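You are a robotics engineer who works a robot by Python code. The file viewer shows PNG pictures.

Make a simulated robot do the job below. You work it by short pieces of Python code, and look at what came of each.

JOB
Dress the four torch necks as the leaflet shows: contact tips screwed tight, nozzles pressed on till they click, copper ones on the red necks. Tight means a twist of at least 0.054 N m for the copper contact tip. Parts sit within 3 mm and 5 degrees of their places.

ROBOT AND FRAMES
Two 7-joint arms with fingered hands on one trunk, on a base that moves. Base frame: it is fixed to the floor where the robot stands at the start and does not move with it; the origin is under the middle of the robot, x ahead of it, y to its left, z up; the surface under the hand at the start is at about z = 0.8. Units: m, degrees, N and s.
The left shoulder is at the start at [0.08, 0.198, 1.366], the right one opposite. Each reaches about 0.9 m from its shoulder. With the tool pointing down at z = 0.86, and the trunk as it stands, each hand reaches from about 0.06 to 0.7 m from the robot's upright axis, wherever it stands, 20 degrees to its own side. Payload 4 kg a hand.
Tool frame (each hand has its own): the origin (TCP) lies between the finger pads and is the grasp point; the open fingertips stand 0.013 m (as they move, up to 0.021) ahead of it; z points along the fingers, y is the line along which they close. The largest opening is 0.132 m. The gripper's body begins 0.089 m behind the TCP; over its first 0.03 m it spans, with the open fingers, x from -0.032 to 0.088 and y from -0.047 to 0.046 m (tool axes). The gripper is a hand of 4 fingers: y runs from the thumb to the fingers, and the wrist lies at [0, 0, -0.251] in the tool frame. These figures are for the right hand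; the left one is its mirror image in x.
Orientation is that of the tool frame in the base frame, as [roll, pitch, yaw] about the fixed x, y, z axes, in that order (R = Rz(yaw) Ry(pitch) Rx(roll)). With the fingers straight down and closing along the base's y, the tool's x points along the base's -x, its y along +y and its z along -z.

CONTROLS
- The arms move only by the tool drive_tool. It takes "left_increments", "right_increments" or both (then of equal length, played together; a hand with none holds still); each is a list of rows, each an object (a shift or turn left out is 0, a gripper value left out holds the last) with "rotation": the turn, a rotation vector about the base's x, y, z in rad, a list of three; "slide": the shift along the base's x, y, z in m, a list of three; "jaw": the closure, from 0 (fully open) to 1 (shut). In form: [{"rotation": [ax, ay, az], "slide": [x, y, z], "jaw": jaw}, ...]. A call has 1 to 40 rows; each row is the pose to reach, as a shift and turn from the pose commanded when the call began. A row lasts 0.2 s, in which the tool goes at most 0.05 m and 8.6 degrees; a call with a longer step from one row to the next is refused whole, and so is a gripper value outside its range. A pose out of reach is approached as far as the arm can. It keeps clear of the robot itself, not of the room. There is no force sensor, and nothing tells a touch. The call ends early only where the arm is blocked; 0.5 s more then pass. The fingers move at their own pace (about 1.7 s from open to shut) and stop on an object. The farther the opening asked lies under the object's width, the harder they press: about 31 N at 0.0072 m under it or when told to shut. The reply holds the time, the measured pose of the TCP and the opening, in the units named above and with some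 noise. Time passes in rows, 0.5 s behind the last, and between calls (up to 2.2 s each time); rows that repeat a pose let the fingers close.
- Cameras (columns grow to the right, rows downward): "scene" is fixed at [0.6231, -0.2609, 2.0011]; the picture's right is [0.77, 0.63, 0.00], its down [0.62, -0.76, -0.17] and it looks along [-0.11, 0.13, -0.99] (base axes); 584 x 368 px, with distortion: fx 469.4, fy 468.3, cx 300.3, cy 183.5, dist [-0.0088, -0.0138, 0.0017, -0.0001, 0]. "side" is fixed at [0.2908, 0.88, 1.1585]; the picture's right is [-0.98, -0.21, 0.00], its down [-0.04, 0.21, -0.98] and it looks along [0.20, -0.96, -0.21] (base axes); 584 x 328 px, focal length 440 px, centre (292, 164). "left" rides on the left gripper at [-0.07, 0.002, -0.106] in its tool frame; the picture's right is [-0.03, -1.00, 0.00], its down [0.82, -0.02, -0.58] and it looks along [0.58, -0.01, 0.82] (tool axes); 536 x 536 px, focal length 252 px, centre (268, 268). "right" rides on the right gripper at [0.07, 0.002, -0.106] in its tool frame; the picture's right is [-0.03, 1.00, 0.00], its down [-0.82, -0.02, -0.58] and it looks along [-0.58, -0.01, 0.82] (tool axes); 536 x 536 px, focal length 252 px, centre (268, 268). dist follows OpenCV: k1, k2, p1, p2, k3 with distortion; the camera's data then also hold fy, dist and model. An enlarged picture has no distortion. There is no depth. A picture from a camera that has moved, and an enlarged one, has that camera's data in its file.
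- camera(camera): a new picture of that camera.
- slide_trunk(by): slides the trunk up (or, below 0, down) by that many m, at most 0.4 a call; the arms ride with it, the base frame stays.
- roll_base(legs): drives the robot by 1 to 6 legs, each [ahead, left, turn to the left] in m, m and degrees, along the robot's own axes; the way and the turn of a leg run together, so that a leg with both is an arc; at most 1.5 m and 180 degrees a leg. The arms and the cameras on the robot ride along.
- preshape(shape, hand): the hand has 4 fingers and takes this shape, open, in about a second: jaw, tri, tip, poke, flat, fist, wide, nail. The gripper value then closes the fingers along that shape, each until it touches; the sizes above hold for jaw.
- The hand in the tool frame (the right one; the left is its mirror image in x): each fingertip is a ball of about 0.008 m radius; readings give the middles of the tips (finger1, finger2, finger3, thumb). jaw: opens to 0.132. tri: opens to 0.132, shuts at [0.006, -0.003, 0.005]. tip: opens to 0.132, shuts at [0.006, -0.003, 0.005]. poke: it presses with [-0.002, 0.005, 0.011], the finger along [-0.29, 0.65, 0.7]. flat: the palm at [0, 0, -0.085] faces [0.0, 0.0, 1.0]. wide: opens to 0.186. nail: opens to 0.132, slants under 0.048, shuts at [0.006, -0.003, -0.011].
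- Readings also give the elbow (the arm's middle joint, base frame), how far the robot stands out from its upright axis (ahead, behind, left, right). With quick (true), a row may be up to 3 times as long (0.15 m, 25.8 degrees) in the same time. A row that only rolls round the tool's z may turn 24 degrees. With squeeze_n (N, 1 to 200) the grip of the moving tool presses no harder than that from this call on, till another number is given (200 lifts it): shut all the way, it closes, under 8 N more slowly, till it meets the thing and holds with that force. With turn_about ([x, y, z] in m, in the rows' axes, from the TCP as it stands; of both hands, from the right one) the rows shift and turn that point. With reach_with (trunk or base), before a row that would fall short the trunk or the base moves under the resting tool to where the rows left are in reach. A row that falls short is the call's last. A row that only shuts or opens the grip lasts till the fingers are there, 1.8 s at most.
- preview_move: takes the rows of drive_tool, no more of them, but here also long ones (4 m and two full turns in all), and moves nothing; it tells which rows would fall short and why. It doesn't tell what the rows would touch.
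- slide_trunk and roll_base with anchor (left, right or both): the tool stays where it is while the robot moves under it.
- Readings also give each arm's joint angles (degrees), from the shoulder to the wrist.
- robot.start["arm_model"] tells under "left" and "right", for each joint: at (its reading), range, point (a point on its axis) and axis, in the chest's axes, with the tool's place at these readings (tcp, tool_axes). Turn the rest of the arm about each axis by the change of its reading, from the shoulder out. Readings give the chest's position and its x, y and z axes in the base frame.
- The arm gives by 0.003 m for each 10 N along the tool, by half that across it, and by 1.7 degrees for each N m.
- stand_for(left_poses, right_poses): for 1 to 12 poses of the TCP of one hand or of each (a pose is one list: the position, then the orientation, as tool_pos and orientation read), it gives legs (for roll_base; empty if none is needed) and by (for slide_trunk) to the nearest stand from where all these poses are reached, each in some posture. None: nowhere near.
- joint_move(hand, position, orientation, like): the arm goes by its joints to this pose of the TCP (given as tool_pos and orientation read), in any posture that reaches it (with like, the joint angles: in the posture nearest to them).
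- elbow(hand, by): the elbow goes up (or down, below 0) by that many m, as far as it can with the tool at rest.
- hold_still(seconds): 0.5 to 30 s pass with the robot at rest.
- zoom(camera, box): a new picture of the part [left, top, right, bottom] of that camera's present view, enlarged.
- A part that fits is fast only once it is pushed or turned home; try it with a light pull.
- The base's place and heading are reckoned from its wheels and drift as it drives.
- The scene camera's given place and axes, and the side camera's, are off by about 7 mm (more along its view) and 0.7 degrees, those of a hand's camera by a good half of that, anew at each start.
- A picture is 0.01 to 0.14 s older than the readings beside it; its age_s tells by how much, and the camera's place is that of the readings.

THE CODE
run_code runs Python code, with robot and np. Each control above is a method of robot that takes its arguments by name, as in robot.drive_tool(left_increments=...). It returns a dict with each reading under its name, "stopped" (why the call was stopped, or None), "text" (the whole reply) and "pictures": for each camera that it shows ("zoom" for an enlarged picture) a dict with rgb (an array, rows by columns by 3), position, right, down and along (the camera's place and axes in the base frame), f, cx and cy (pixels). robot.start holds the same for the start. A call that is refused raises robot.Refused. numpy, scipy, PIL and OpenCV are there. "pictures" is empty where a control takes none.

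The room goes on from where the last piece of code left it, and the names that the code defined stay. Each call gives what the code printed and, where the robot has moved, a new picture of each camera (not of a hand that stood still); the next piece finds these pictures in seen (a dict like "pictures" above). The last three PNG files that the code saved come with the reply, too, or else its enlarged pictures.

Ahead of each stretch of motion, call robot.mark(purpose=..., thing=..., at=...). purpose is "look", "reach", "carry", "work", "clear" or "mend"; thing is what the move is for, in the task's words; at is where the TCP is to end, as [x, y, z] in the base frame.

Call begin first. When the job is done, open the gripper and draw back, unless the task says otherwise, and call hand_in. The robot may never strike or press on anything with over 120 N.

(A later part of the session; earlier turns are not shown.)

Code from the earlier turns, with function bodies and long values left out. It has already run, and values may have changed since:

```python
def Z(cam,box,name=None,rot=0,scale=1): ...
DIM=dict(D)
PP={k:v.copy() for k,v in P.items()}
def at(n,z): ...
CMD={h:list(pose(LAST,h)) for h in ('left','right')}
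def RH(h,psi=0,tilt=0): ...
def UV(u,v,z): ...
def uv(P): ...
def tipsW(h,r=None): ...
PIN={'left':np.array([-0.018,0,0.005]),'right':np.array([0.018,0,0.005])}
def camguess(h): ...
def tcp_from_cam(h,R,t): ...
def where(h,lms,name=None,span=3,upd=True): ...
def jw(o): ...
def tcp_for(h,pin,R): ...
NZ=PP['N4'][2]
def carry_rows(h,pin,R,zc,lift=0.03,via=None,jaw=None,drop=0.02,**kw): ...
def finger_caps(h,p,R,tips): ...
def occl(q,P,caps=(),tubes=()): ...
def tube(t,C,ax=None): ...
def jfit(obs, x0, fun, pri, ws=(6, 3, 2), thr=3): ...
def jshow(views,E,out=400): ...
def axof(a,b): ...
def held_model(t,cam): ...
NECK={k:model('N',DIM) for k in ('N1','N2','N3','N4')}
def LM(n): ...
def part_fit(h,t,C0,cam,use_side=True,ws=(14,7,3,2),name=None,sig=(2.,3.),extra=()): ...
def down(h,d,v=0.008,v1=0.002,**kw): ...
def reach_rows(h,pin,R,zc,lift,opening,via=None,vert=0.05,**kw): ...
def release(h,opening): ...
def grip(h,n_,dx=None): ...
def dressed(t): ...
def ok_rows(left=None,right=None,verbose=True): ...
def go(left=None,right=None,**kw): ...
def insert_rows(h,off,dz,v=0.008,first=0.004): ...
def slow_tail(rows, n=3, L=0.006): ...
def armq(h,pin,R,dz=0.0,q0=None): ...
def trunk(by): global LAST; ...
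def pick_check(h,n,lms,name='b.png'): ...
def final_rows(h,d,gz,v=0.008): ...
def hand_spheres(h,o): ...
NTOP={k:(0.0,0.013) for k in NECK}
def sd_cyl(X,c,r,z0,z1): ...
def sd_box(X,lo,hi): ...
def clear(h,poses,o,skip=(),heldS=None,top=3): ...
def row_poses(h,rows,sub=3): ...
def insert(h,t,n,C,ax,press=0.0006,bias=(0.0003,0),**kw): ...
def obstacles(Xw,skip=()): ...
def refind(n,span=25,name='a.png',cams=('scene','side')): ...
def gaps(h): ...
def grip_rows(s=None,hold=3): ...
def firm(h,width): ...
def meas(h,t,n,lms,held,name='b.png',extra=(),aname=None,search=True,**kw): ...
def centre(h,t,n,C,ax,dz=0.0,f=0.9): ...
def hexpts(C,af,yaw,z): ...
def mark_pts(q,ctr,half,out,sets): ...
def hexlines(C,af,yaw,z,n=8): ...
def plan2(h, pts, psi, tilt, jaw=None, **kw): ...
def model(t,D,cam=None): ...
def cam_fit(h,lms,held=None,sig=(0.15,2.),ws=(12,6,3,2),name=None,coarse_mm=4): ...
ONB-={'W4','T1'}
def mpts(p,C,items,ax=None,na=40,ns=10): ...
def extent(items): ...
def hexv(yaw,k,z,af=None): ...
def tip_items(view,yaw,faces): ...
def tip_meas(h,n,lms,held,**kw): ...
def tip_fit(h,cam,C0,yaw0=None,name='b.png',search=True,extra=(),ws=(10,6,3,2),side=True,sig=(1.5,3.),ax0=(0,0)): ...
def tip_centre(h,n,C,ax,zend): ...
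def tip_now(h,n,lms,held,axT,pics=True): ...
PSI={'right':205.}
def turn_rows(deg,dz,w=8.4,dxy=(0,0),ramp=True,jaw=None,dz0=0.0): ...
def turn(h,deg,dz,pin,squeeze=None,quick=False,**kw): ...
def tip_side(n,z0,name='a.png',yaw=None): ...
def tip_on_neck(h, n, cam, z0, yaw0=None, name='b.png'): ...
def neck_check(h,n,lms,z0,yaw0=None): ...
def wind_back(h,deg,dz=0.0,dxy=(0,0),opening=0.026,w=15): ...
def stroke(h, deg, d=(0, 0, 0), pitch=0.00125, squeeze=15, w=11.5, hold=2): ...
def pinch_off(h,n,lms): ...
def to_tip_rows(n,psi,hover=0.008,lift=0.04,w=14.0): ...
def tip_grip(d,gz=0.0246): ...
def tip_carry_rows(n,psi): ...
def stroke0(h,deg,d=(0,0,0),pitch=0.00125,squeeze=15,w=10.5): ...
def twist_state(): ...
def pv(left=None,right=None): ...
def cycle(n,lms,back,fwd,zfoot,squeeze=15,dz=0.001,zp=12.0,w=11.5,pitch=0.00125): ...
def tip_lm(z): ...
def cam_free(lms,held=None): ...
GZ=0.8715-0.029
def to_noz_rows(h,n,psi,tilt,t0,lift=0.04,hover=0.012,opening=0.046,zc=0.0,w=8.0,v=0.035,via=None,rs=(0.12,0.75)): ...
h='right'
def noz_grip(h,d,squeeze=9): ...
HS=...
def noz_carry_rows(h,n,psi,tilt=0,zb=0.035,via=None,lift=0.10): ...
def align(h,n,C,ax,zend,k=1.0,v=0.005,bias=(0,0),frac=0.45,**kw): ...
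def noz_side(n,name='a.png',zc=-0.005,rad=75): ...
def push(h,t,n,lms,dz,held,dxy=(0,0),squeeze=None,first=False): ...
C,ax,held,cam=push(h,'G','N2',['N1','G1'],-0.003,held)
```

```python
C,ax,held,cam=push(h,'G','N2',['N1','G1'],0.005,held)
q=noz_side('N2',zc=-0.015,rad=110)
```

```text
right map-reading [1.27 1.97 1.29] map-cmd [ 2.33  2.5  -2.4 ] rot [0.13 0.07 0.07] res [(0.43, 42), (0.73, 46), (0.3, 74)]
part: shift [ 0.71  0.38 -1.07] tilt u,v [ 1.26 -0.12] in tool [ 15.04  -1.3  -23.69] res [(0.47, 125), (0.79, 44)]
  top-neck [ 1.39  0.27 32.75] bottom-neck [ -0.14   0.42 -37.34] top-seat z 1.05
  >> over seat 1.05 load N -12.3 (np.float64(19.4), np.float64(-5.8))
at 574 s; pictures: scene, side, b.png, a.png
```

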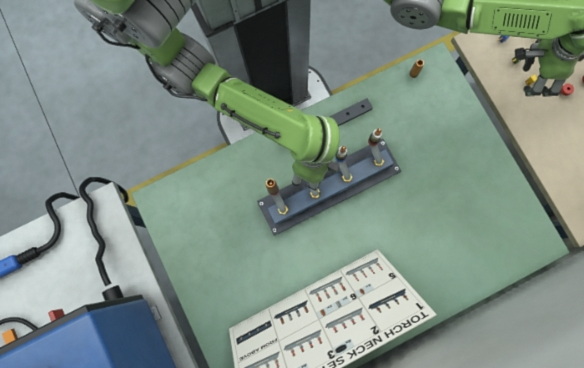

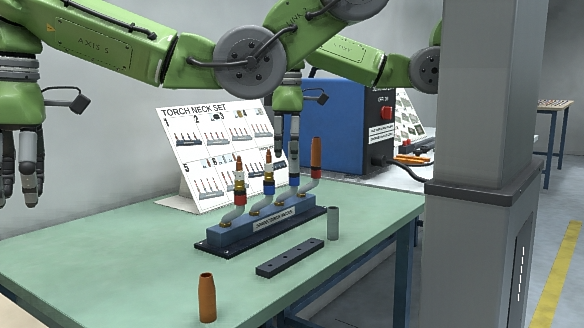

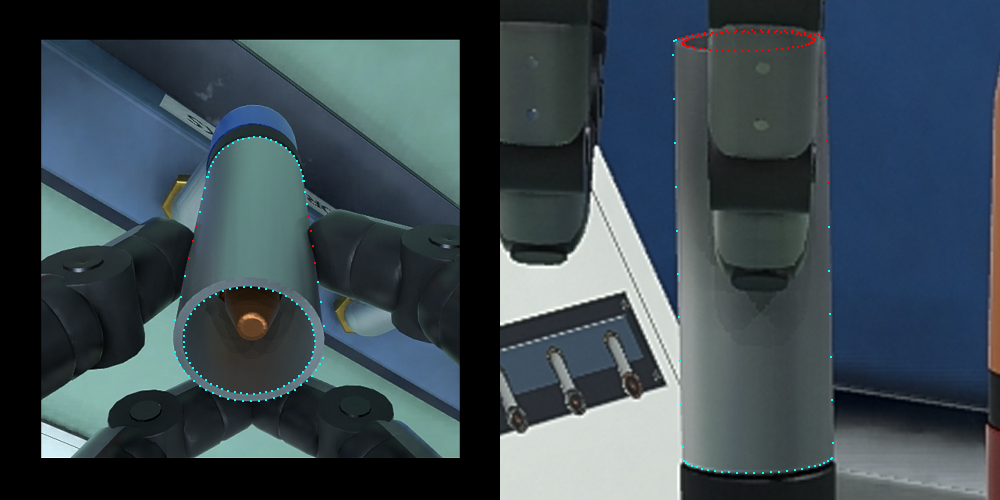

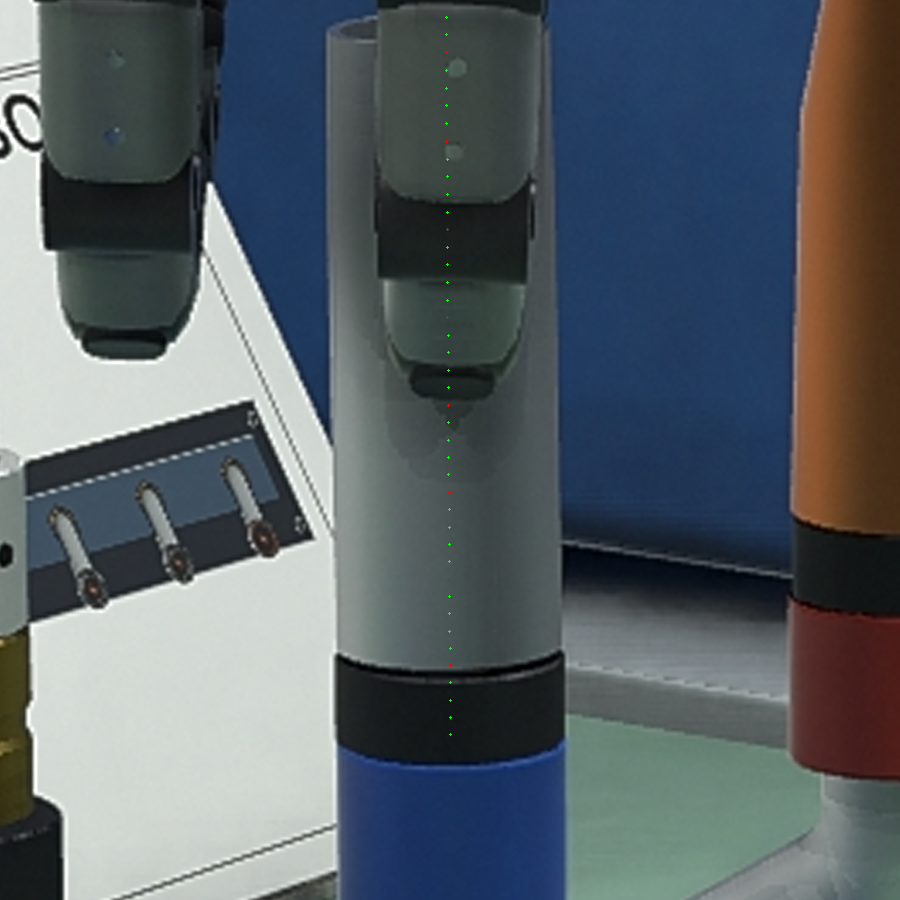

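```python
C,ax,held,cam=push(h,'G','N2',['N1','G1'],-0.0105,held,dxy=(-0.0003,0.0))
robot.mark(purpose='clear',thing='grey nozzle on the first blue neck',at=[float(x) for x in CMD[h][0]+[0,0,0.004]])
r=go(right=[{'slide':[0,0,0.002]},{'slide':[0,0,0.004],'jaw':jw(0.044)},{'slide':[0,0,0.004]}])
NTOP['N2']=(0.0325,0.0135)
q=noz_side('N2',zc=-0.008,rad=120)
for psi in (35,0,-30,70):
    rows=to_noz_rows(h,'G1',psi,0,0,lift=0.044)
    print(psi,len(rows),pv(right=rows),clear(h,row_poses(h,rows)[3:],0.044,skip=('G1',),top=4))
```

```text
right map-reading [1.87 2.12 1.16] map-cmd [2.47 2.63 4.67] rot [0.01 0.02 0.06] res [(0.67, 43), (0.5, 46), (0.25, 72)]
part: shift [-1.81 -0.96  2.86] tilt u,v [ 0.76 -0.08] in tool [ 15.39  -1.33 -26.56] res [(0.4, 125), (0.35, 38)]
  top-neck [ 0.94  0.25 32.26] bottom-neck [  0.01   0.35 -37.85] top-seat z 0.56
  >> over seat 0.56 load N 11.2 (np.float64(18.5), np.float64(-5.8))
t 576.9 stopped: None
right uvz [0.499  0.1363 0.9747] err mm [ 0.4129  0.2026 -0.8915] rot err [ 0.1   0.33 -0.01] w 0.023 
  q [-29.1, -40.8, 58.2, 92.5, 127.3, 138.2, 31.5] 
  tips [[0.0177, 0.0217, 0.0055], [-0.0175, 0.0078, 0.0052], [-0.0176, -0.0129, 0.0045], [0.0174, -0.0242, 0.0049]]
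trunk [-0.84, 0.0]
35 15 every row is in reach [('N2', 6, 3), ('N3', 19, 0), ('rack', 31, 41), ('N1', 35, 0)]
0 15 every row is in reach [('N2', 6, 3), ('N3', 19, 0), ('N1', 35, 0), ('rack', 35, 41)]
-30 17 every row is in reach [('N2', 6, 3), ('N3', 19, 0), ('N1', 35, 0), ('rack', 37, 47)]
70 15 every row is in reach [('N2', 6, 3), ('N3', 19, 0), ('rack', 31, 41), ('N1', 35, 0)]
at 577 s; pictures: scene, right, side, b.png, a.png
```

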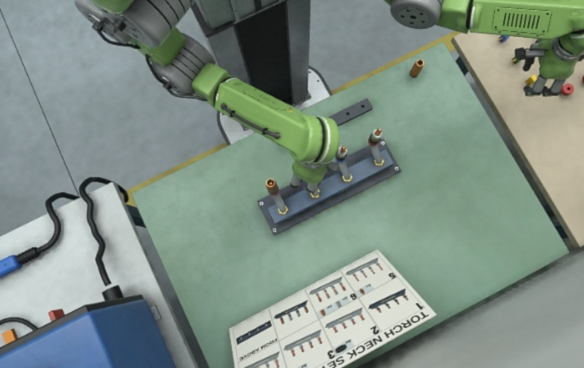

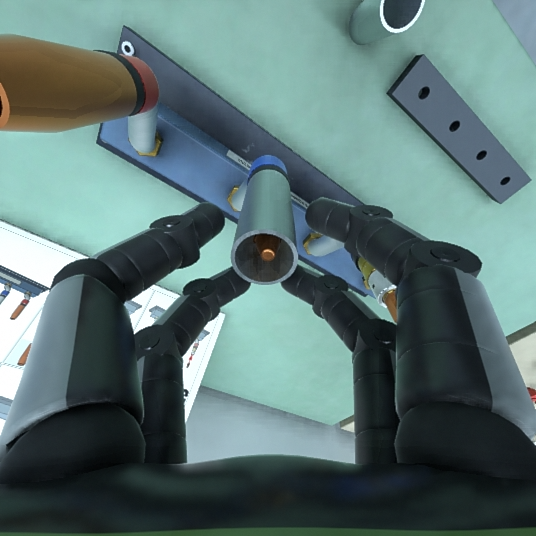

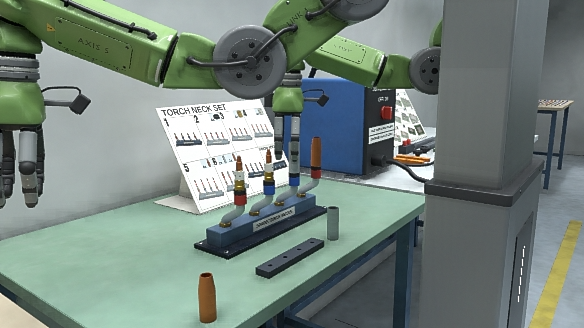

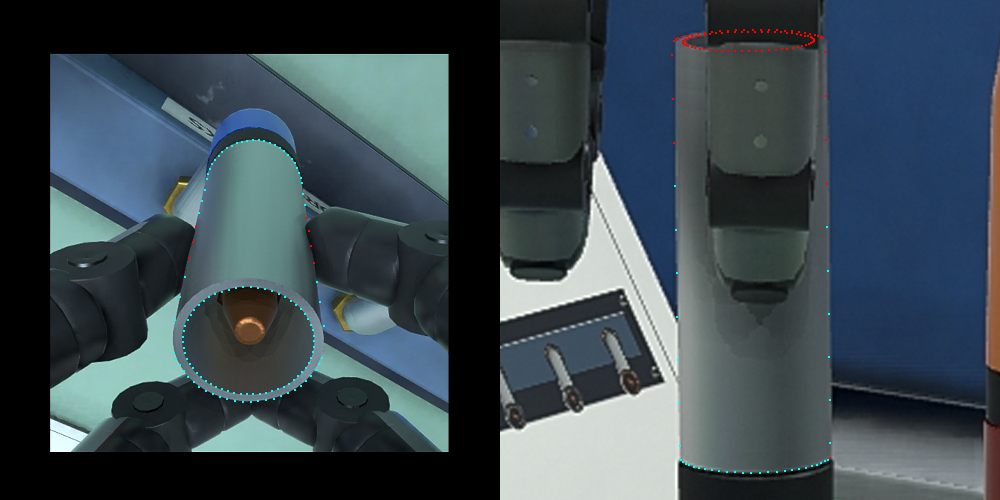

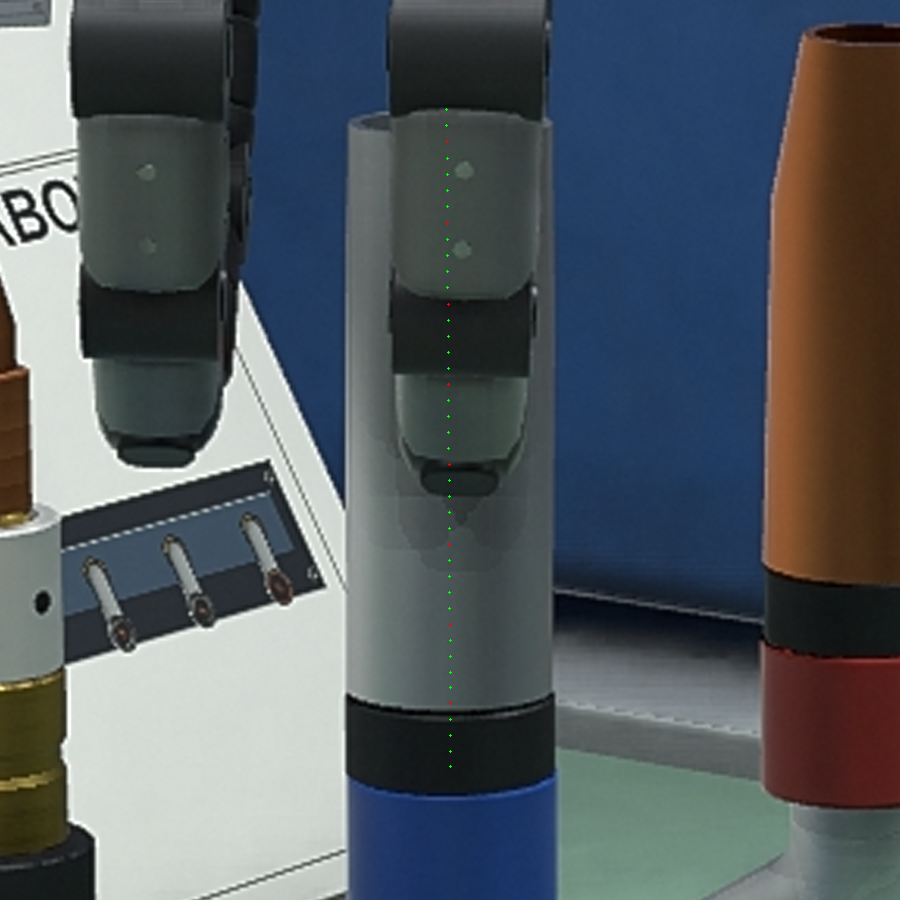

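```python
rows=to_noz_rows(h,'G1',35,0,0,lift=0.046,v=0.03)
robot.mark(purpose='reach',thing='second grey nozzle',at=[float(x) for x in tcp_for(h,at('G1',GZ),RH(h,35))])
r=go(right=rows,squeeze_n=9); PSI[h]=35
cam,d=pick_check(h,'G1',[])
q=noz_side('N2',zc=-0.008,rad=120)
```

```text
t 580.4 stopped: None
right uvz [0.3843 0.1507 0.8591] err mm [-0.6786 -0.5644  0.9   ] rot err [-0.12  0.08 -0.1 ] w 0.0457 
  q [-49.0, -37.8, 25.5, 105.5, 142.4, 114.1, 66.5] 
  tips [[0.0184, 0.0307, 0.005], [-0.0175, 0.0311, 0.0052], [-0.0177, -0.0309, 0.0054], [0.0182, -0.0309, 0.0048]]
trunk [-0.84, 0.0]
right map-reading [1.38 1.65 0.32] map-cmd [0.7  1.09 1.22] rot [0.03 0.03 0.03] res [(0.54, 130)]
pinch - part foot (mm) [-0.7219 -1.6977 53.0494]
at 580 s; pictures: scene, right, side, b.png, a.png
```

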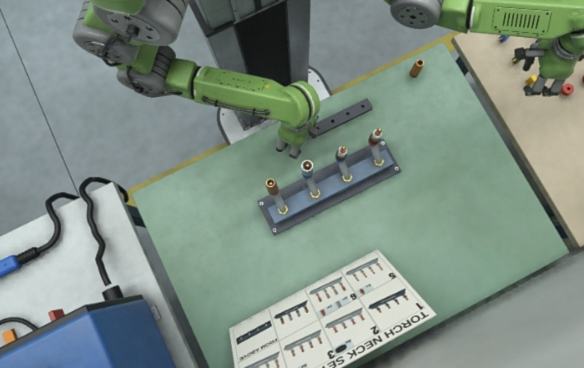

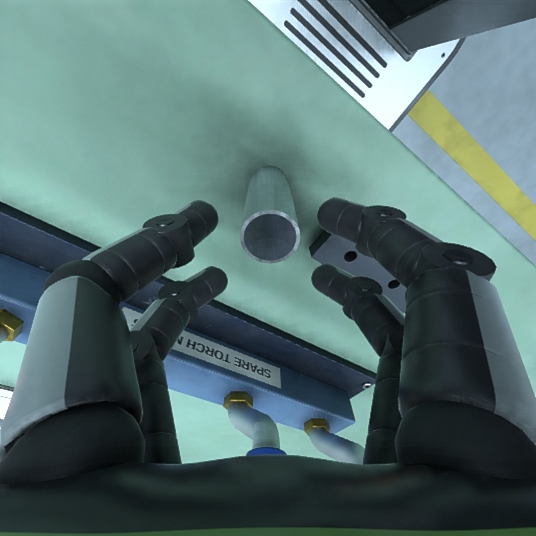

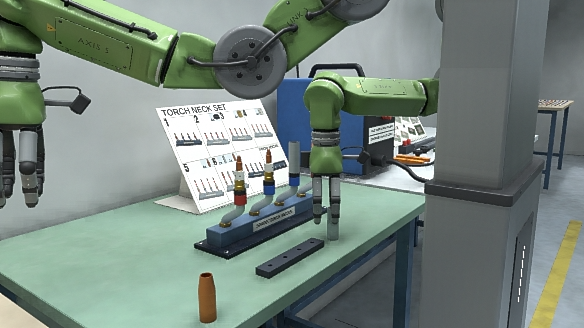

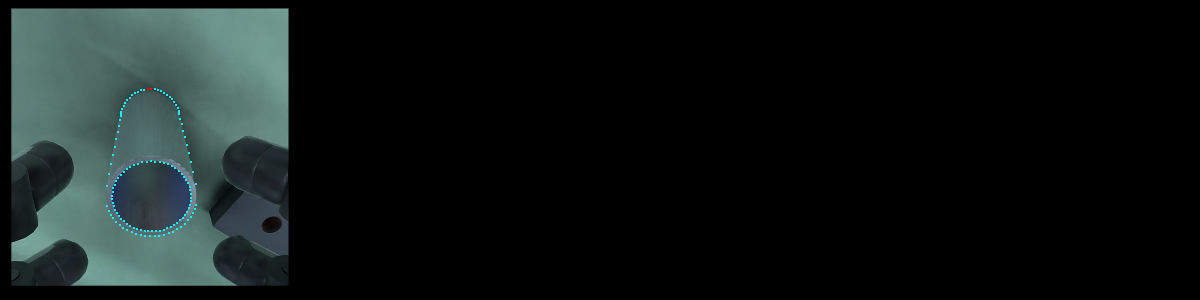

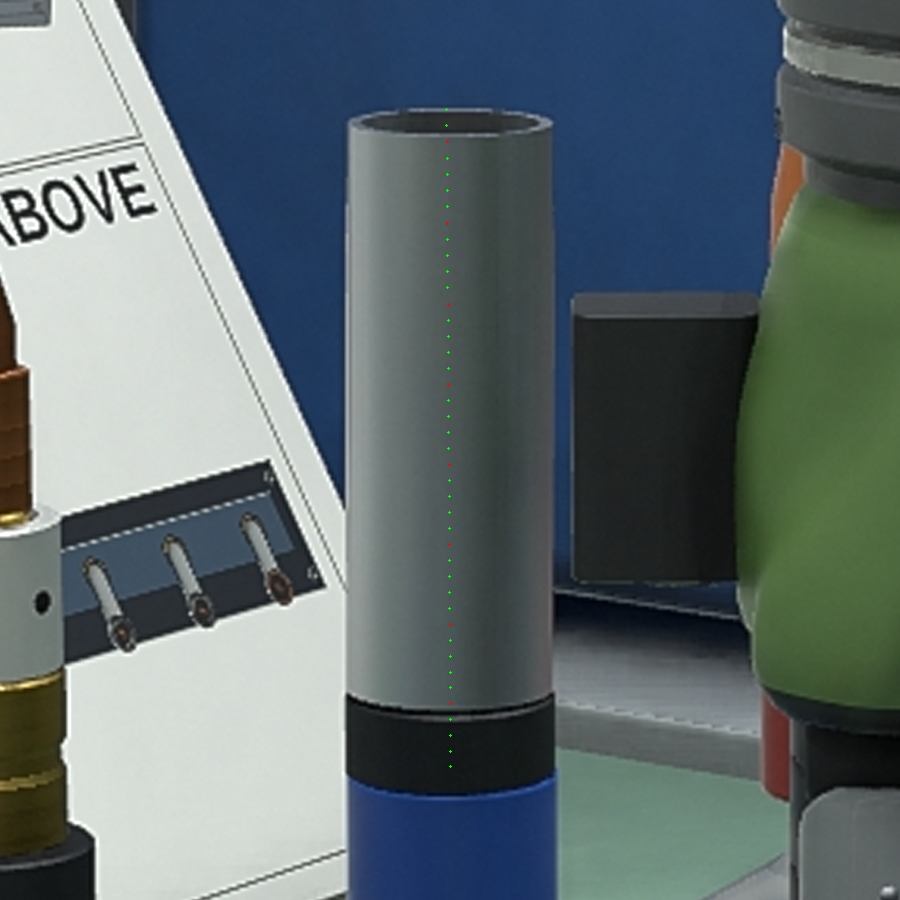

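```python
d[:2]*=0.7
r=noz_grip(h,d,squeeze=12)
rows=noz_carry_rows(h,'N3',38,lift=0.13); print(len(rows))
c=clear(h,row_poses(h,rows),0.024,skip=('G1',),heldS=HS,top=5); print(c); assert c[0][1]>=3
robot.mark(purpose='carry',thing='second grey nozzle',at=[float(x) for x in tcp_for(h,at('N3',NZ+0.002),RH(h,38))])
r=go(right=rows,squeeze_n=16); PSI[h]=38; ONB.discard('G1'); print(gaps(h))
C,ax,held,cam=meas(h,'G','N3',['N2','N1'],np.array([0.017,0.0,-0.0247]),aname='c.png')
```

```text
t 583.6 stopped: None
right uvz [0.3841 0.1506 0.8447] err mm [-1.3656 -1.8364 -1.5386] rot err [-0.12  0.08 -0.  ] w 0.0151 
  q [-49.0, -36.8, 23.9, 104.0, 143.9, 111.0, 68.0] 
  tips [[0.0186, 0.0162, 0.0051], [-0.0179, 0.005, 0.0041], [-0.0182, -0.0056, 0.0042], [0.0189, -0.0187, 0.005]]
trunk [-0.84, 0.0]
right gaps 18.9 -5.4
17
[('N3', 4, 50), ('rack', 24, 0), ('N2', 31, 15), ('N4', 58, 50), ('bar', 64, 0)]
t 587.4 stopped: None
right uvz [0.5008 0.2261 1.0488] err mm [ 0.5559 -0.4147 -0.4783] rot err [-0.05 -0.22  0.1 ] w 0.0146 
  q [-42.8, -36.2, 81.0, 70.4, 114.7, 154.0, 29.5] 
  tips [[0.0185, 0.0166, 0.0041], [-0.0179, 0.005, 0.0041], [-0.0182, -0.0056, 0.0042], [0.0189, -0.0181, 0.0049]]
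trunk [-0.84, 0.0]
(np.float64(18.7), np.float64(-5.4))
right map-reading [0.46 2.21 1.97] map-cmd [1.02 1.8  1.5 ] rot [-0.04  0.03  0.13] res [(0.41, 62), (0.56, 44), (0.5, 20)]
part: shift [-0.11 -0.13  0.9 ] tilt u,v [1.4  0.37] in tool [ 13.84  -0.7  -25.59] res [(0.5, 123), (0.58, 43)]
  top-neck [  3.25   0.94 106.22] bottom-neck [ 1.54  0.49 36.13] top-seat z 74.52
at 587 s; pictures: scene, right, side, c.png, b.png
```

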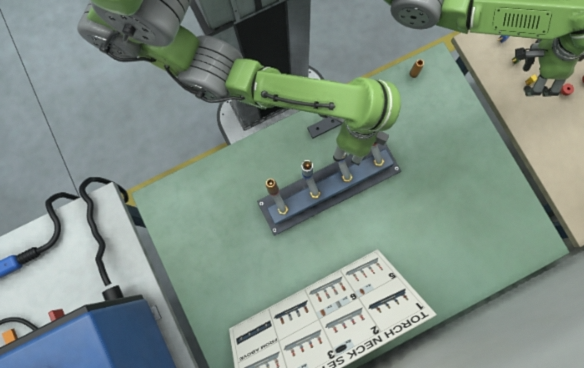

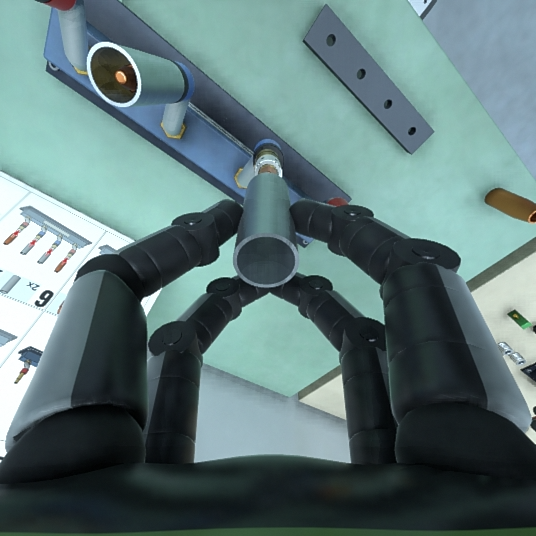

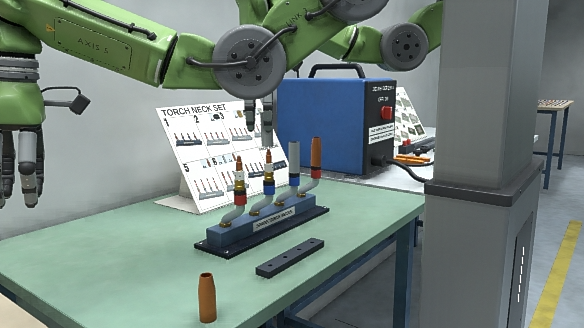

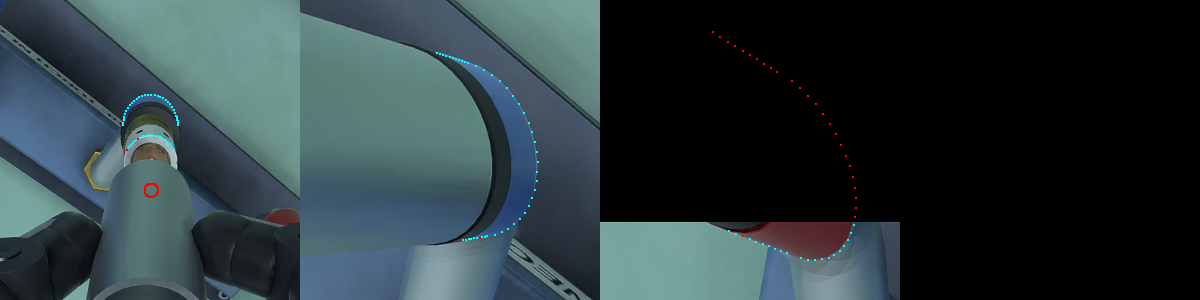

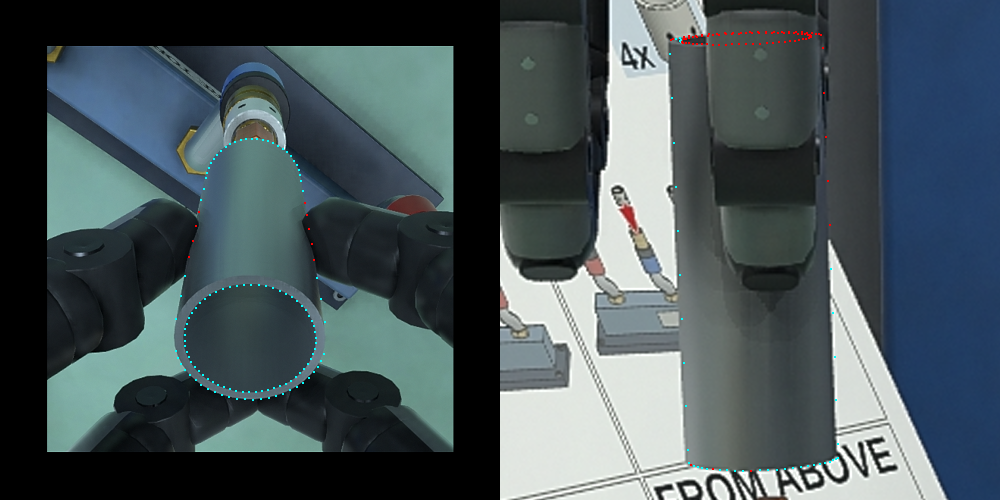

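```python
r=align(h,'N3',C,ax,0.004)
C,ax,held,cam=meas(h,'G','N3',['N2','N1'],held); print(gaps(h))
q=noz_side('N3')
```

```text
t 589.7 stopped: None
right uvz [0.4973 0.2261 1.0174] err mm [-0.3141  0.2996 -0.1063] rot err [-0.01  0.33  0.09] w 0.0146 
  q [-43.3, -35.9, 74.4, 73.7, 122.0, 144.5, 37.7] 
  tips [[0.0185, 0.0166, 0.0041], [-0.0179, 0.005, 0.0041], [-0.0182, -0.0056, 0.0042], [0.0189, -0.0181, 0.0049]]
trunk [-0.84, 0.0]
right map-reading [1.04 2.14 1.7 ] map-cmd [0.73 2.44 1.59] rot [ 0.02 -0.01  0.04] res [(0.36, 46), (0.52, 43), None]
part: shift [ 0.08  0.04 -0.05] tilt u,v [0.6  0.34] in tool [ 13.75  -0.72 -25.54] res [(0.51, 121), (0.48, 49)]
  top-neck [ 0.03  0.8  74.32] bottom-neck [-0.7   0.38  4.21] top-seat z 42.62
(np.float64(18.7), np.float64(-5.4))
at 590 s; pictures: scene, right, side, b.png, a.png
```

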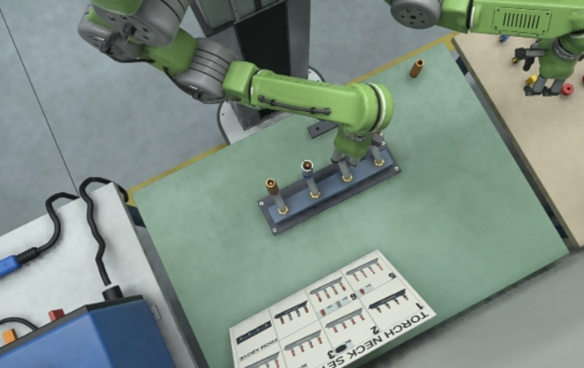

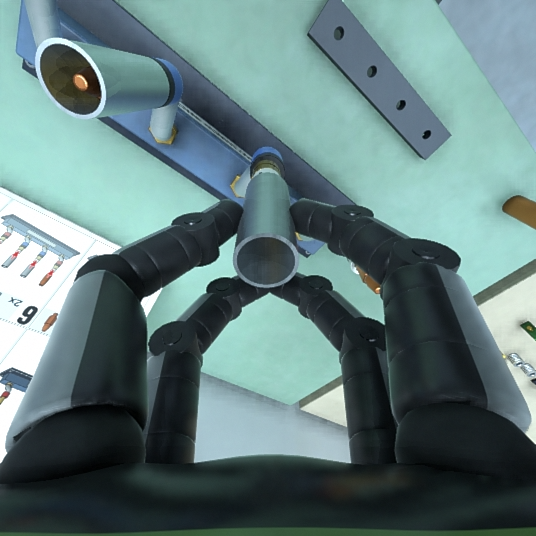

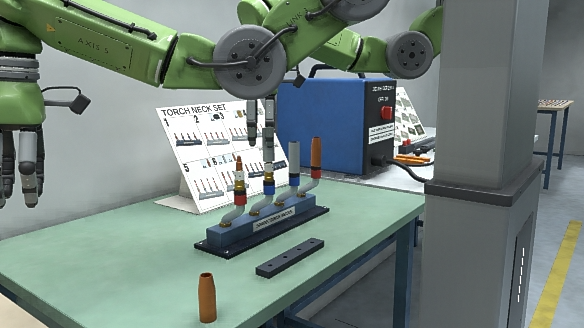

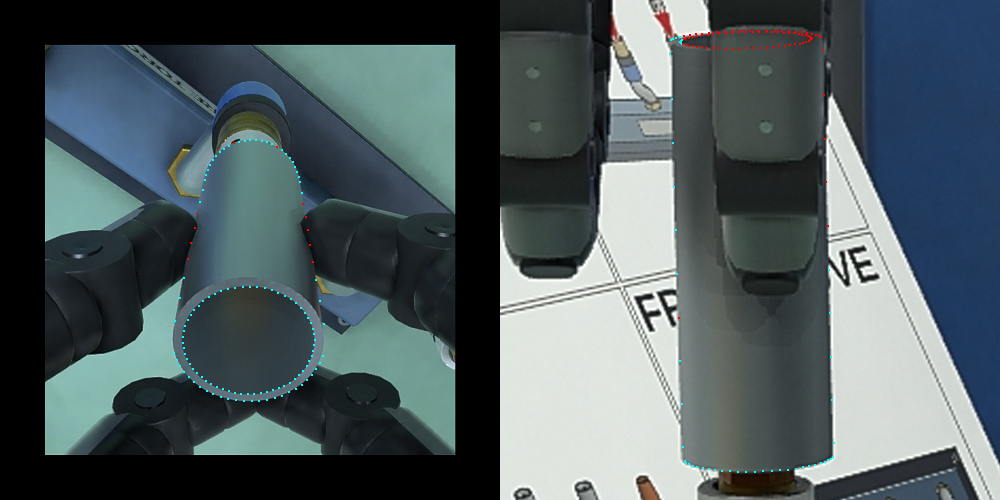

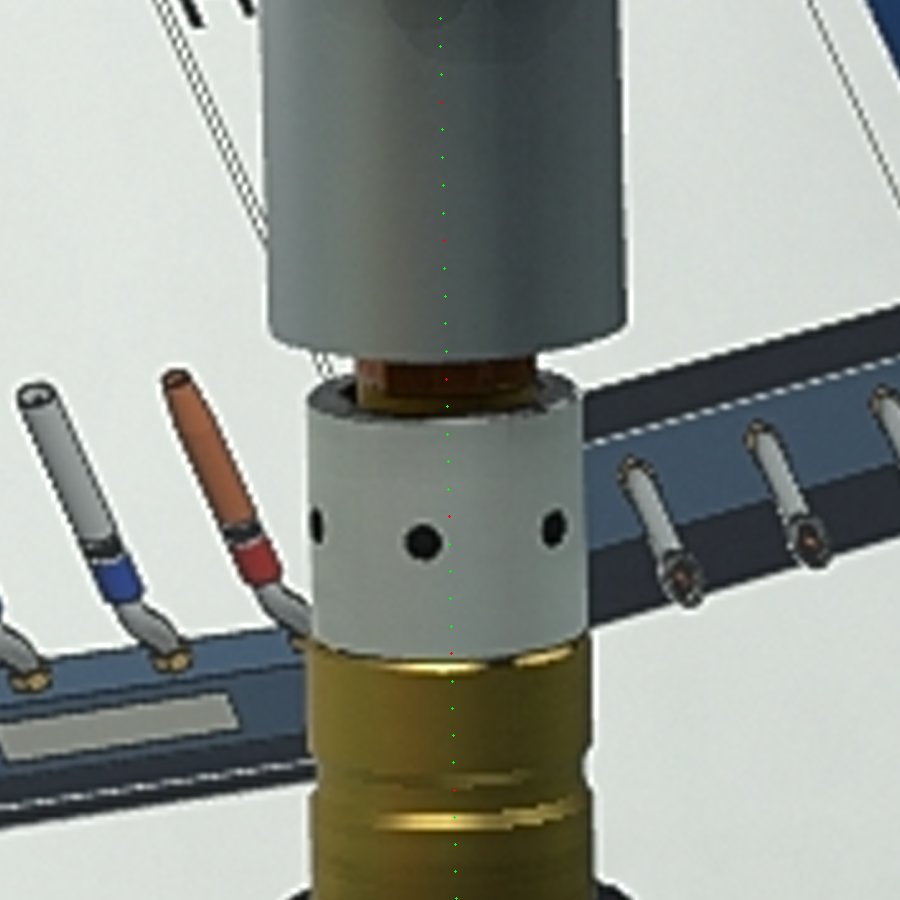

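```python
robot.mark(purpose='work',thing='grey nozzle on the second blue neck',at=[float(x) for x in CMD[h][0]-[0,0,0.043]])
r=align(h,'N3',C,ax,-0.036,k=0.7,v=0.0035,frac=0.15,bias=(-0.0001,0.0001))
NECK['N3']=dressed('T')
C,ax,held,cam=meas(h,'G','N3',['N2','C2'],held); print(gaps(h))
q=noz_side('N3',zc=-0.015,rad=110)
```

```text
t 592.9 stopped: None
right uvz [0.4978 0.224  0.9793] err mm [-0.168  -1.3506  1.8781] rot err [-0.1   0.18 -0.01] w 0.0147 
  q [-43.4, -33.1, 64.9, 76.9, 127.7, 136.3, 43.9] 
  tips [[0.0177, 0.0155, 0.0039], [-0.0179, 0.005, 0.0041], [-0.0182, -0.0056, 0.0042], [0.0188, -0.0175, 0.0051]]
trunk [-0.84, 0.0]
right map-reading [1.2  3.76 1.45] map-cmd [1.03 2.41 3.33] rot [ 0.   -0.01  0.  ] res [(0.55, 43), (0.31, 44), (0.08, 17)]
part: shift [-0.81 -0.55  1.39] tilt u,v [1.25 0.53] in tool [ 12.41  -1.13 -26.89] res [(0.35, 123), (0.41, 50)]
  top-neck [ 1.6   0.71 37.21] bottom-neck [  0.07   0.07 -32.88] top-seat z 5.51
(np.float64(17.0), np.float64(-5.4))
at 593 s; pictures: scene, right, side, b.png, a.png
```

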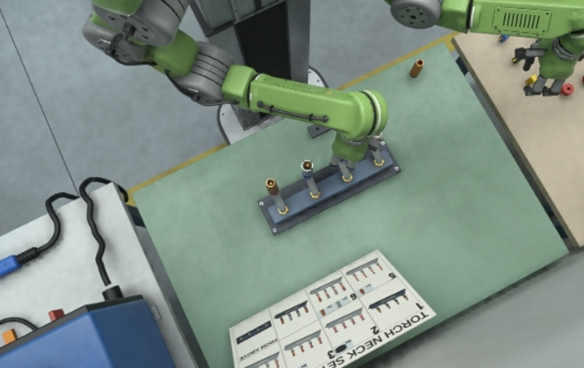

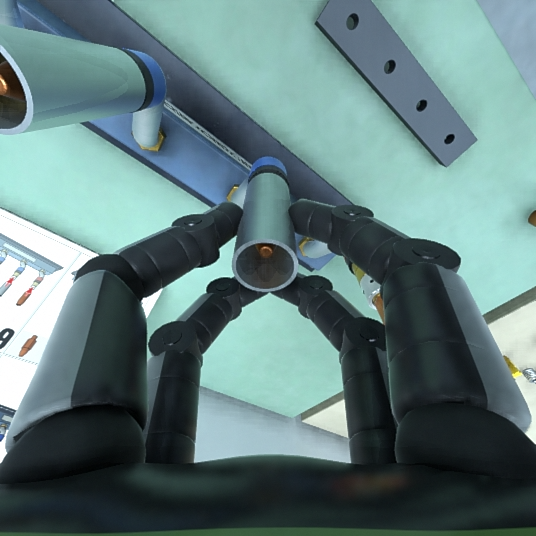

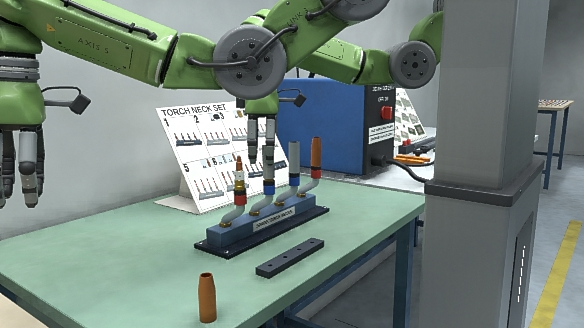

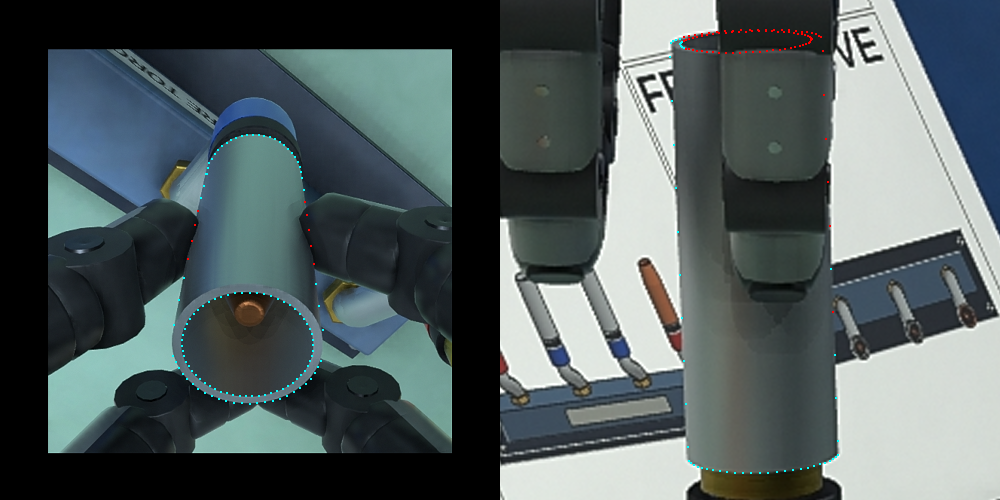

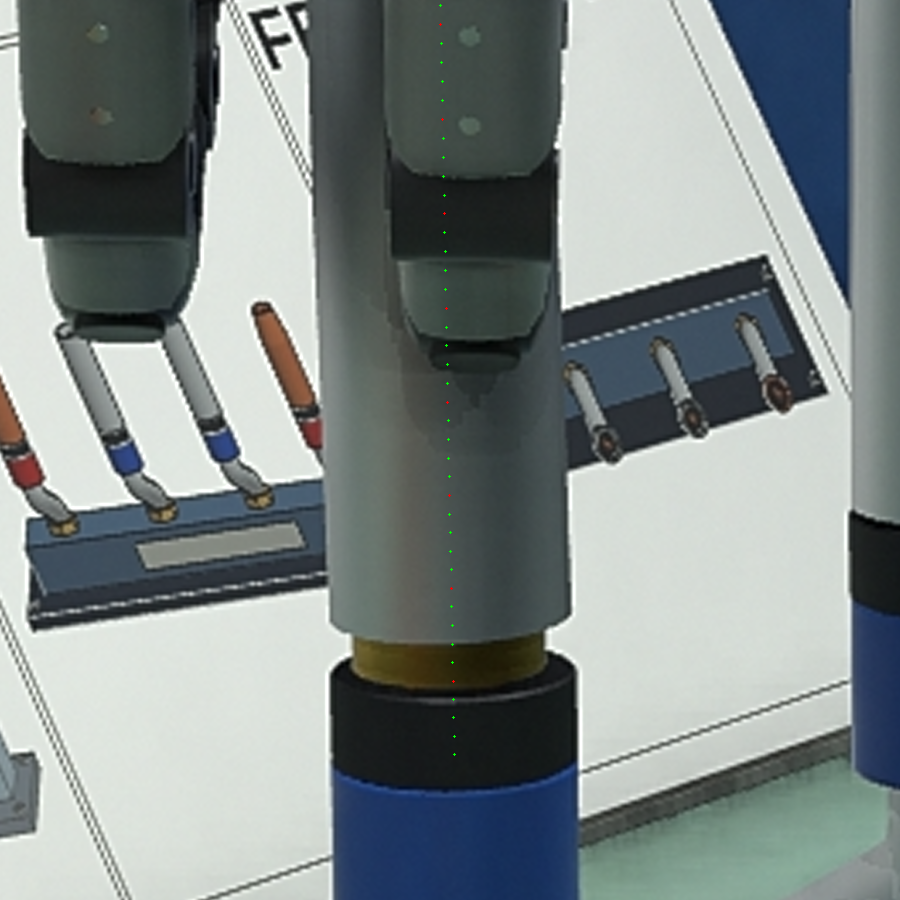

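```python
pc=cam[0]+cam[1]@PIN[h]; e=pc-PP['N3']; print(uv(e)*1e3)
s=np.array([-e[0],-e[1],0.002])+0.0*cam[1][:,1]
rows=[{'slide':[0,0,0.002]},{'slide':[0,0,0.002],'jaw':jw(0.034)},{'slide':[0,0,0.002],'jaw':jw(0.034)},{'slide':(s*[0.6,0.6,1]).tolist()},{'slide':s.tolist()}]+[{'slide':s.tolist(),'jaw':1.0}]*4
r=go(right=rows,squeeze_n=16); print(gaps(h))
C,ax,held,cam=meas(h,'G','N3',['N2','C2'],np.array([0.0172,-0.0008,held[2]]))
```

```text
[-2.5603 -1.595   5.1749]
t 596.5 stopped: None
right uvz [0.4993 0.2275 0.9781] err mm [-1.18    0.6282 -1.3219] rot err [-0.01  0.21  0.09] w 0.0145 
  q [-43.3, -32.3, 64.6, 76.2, 127.9, 136.2, 43.8] 
  tips [[0.0175, 0.019, 0.0047], [-0.0179, 0.005, 0.0041], [-0.0182, -0.0056, 0.0042], [0.0183, -0.017, 0.006]]
trunk [-0.84, 0.0]
(np.float64(20.0), np.float64(-5.4))
right map-reading [2.74 1.82 2.13] map-cmd [1.56 2.45 0.81] rot [ 0.01 -0.11  0.01] res [(0.54, 42), (0.35, 44), (0.06, 14)]
part: shift [-0.03  0.2   0.61] tilt u,v [1.16 2.51] in tool [ 14.49   1.49 -27.45] res [(0.41, 127), (0.36, 38)]
  top-neck [ 1.43  3.12 37.17] bottom-neck [  0.01   0.04 -32.86] top-seat z 5.47
at 597 s; pictures: scene, right, side, b.png
```

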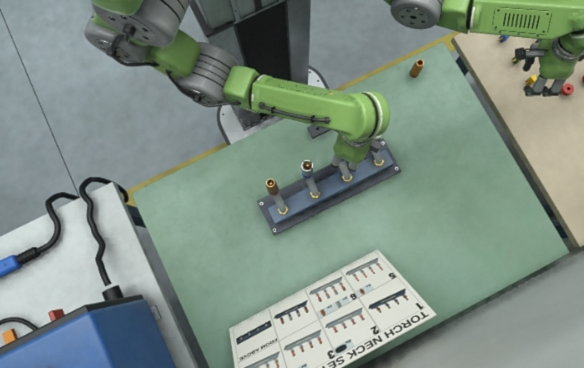

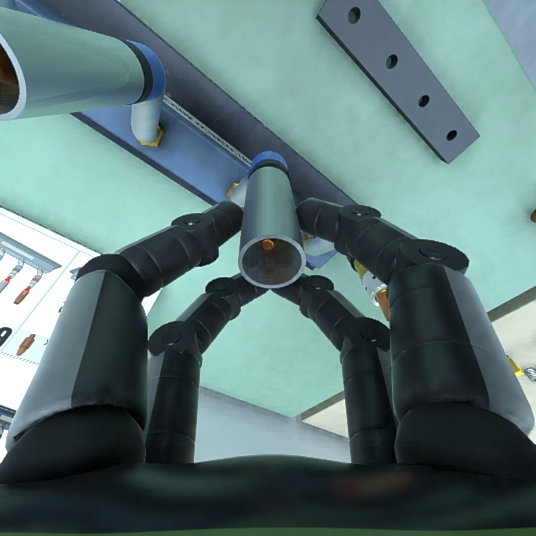

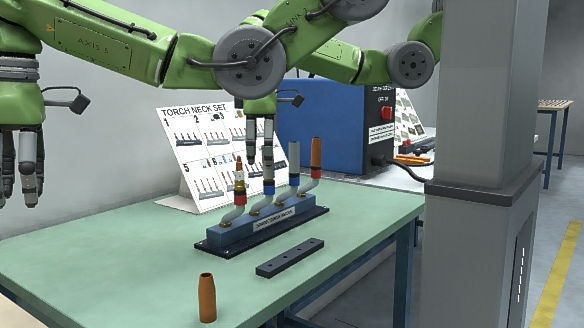

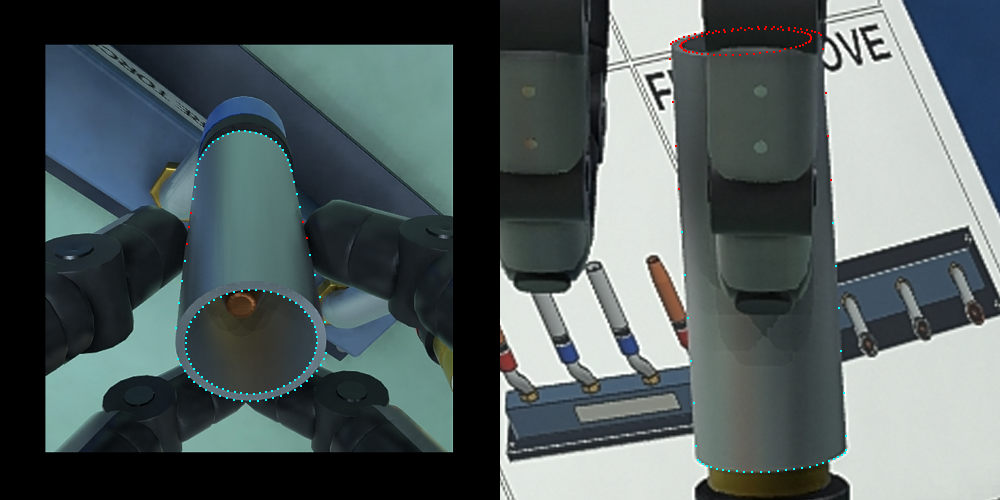

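```python
s=UV(-0.0007,-0.0016,0)
rows=[{'slide':[s[0]*a,s[1]*a,-z*1e-3]} for a,z in ((0.5,0.2),(0.9,0.8),(1,2),(1,3.8),(1,5.6),(1,7.4),(1,9.2),(1,10.8),(1,12.0))]
r=go(right=rows)
C,ax,held,cam=meas(h,'G','N3',['N2','C2'],held); print('load',((cam[0]-CMD[h][0])[2]*1e3-1.3)/0.3,gaps(h))
q=noz_side('N3',zc=-0.015,rad=110)
```

```text
t 598.8 stopped: None
right uvz [0.4982 0.2255 0.9712] err mm [-1.6212  0.1624  3.7781] rot err [-0.03  0.3  -0.01] w 0.0145 
  q [-43.1, -32.0, 63.1, 76.6, 128.9, 134.9, 44.6] 
  tips [[0.0179, 0.0182, 0.0032], [-0.0179, 0.005, 0.0041], [-0.0182, -0.0056, 0.0042], [0.0182, -0.0165, 0.0039]]
trunk [-0.84, 0.0]
right map-reading [1.98 2.04 2.01] map-cmd [0.36 2.2  5.79] rot [-0.  0.  0.] res [(0.51, 41), (0.28, 43), (0.12, 10)]
part: shift [-0.19 -1.02  1.37] tilt u,v [-0.19 -0.55] in tool [ 14.06  -0.13 -28.79] res [(0.95, 45), (0.72, 28)]
  top-neck [ 0.88  0.25 31.54] bottom-neck [  1.12   0.92 -38.57] top-seat z -0.16
load 14.951831413888454 (np.float64(18.7), np.float64(-5.4))
at 599 s; pictures: scene, right, side, b.png, a.png
```

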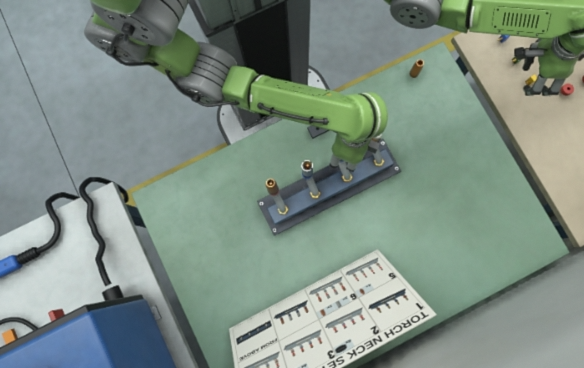

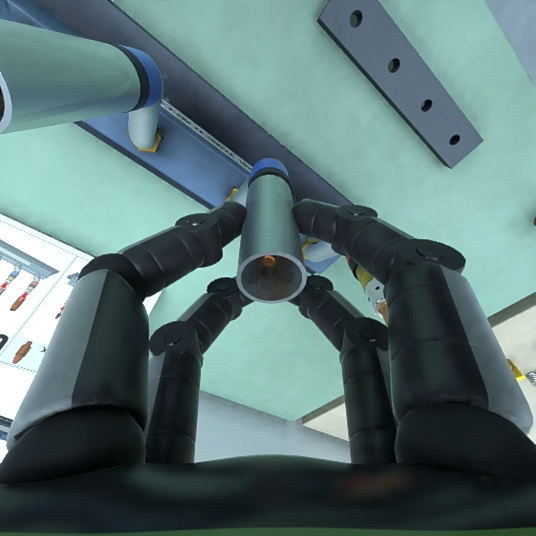

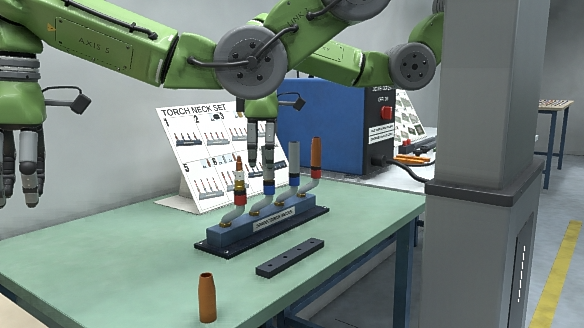

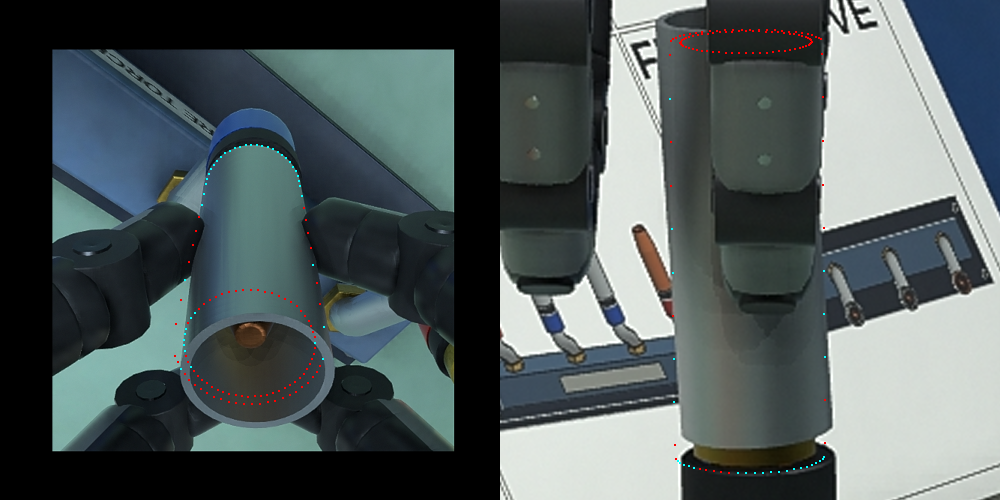

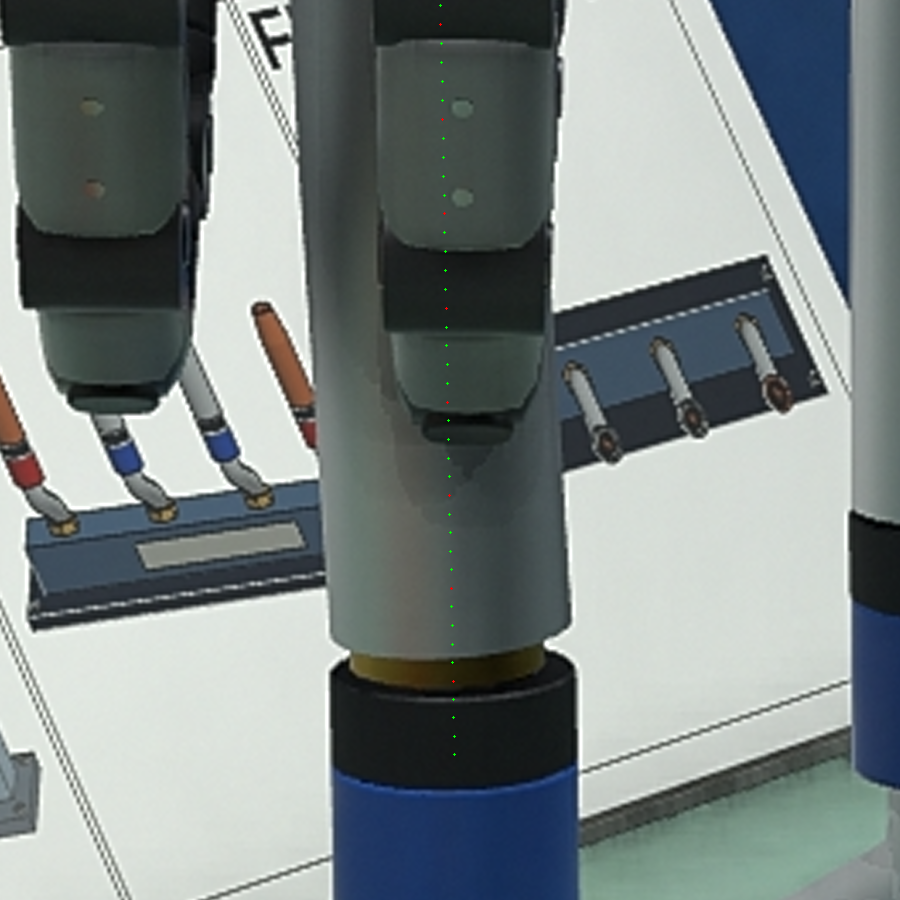

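```python
C0=at('N3',NZ+0.036)+UV(0.002,0.002,0)
C,ax=part_fit(h,'G',C0,cam,name='b.png'); bot=C-ax*DIM['G_h']
print('top',uv(C-PP['N3'])*1e3,'bottom',uv(bot-PP['N3'])*1e3)
pc=cam[0]+cam[1]@PIN[h]; print('pinch',uv(pc-PP['N3'])*1e3); P=C-ax*(C[2]-pc[2]); print('axis at pinch, tool',cam[1].T@(P-cam[0])*1e3)
Z('right',(200,150,340,320),'a.png')
```

```text
part: shift [ 0.05  0.89 -0.07] tilt u,v [1.66 2.31] in tool [ 11.4    1.19 -33.12] res [(0.41, 124), (0.36, 51)]
top [ 2.046   2.8916 35.9276] bottom [  0.0217   0.0629 -34.0996]
pinch [-1.3873 -1.8039 -2.3402]
axis at pinch, tool [14.2249  1.0504  5.0408]
at 599 s; pictures: b.png, a.png
```

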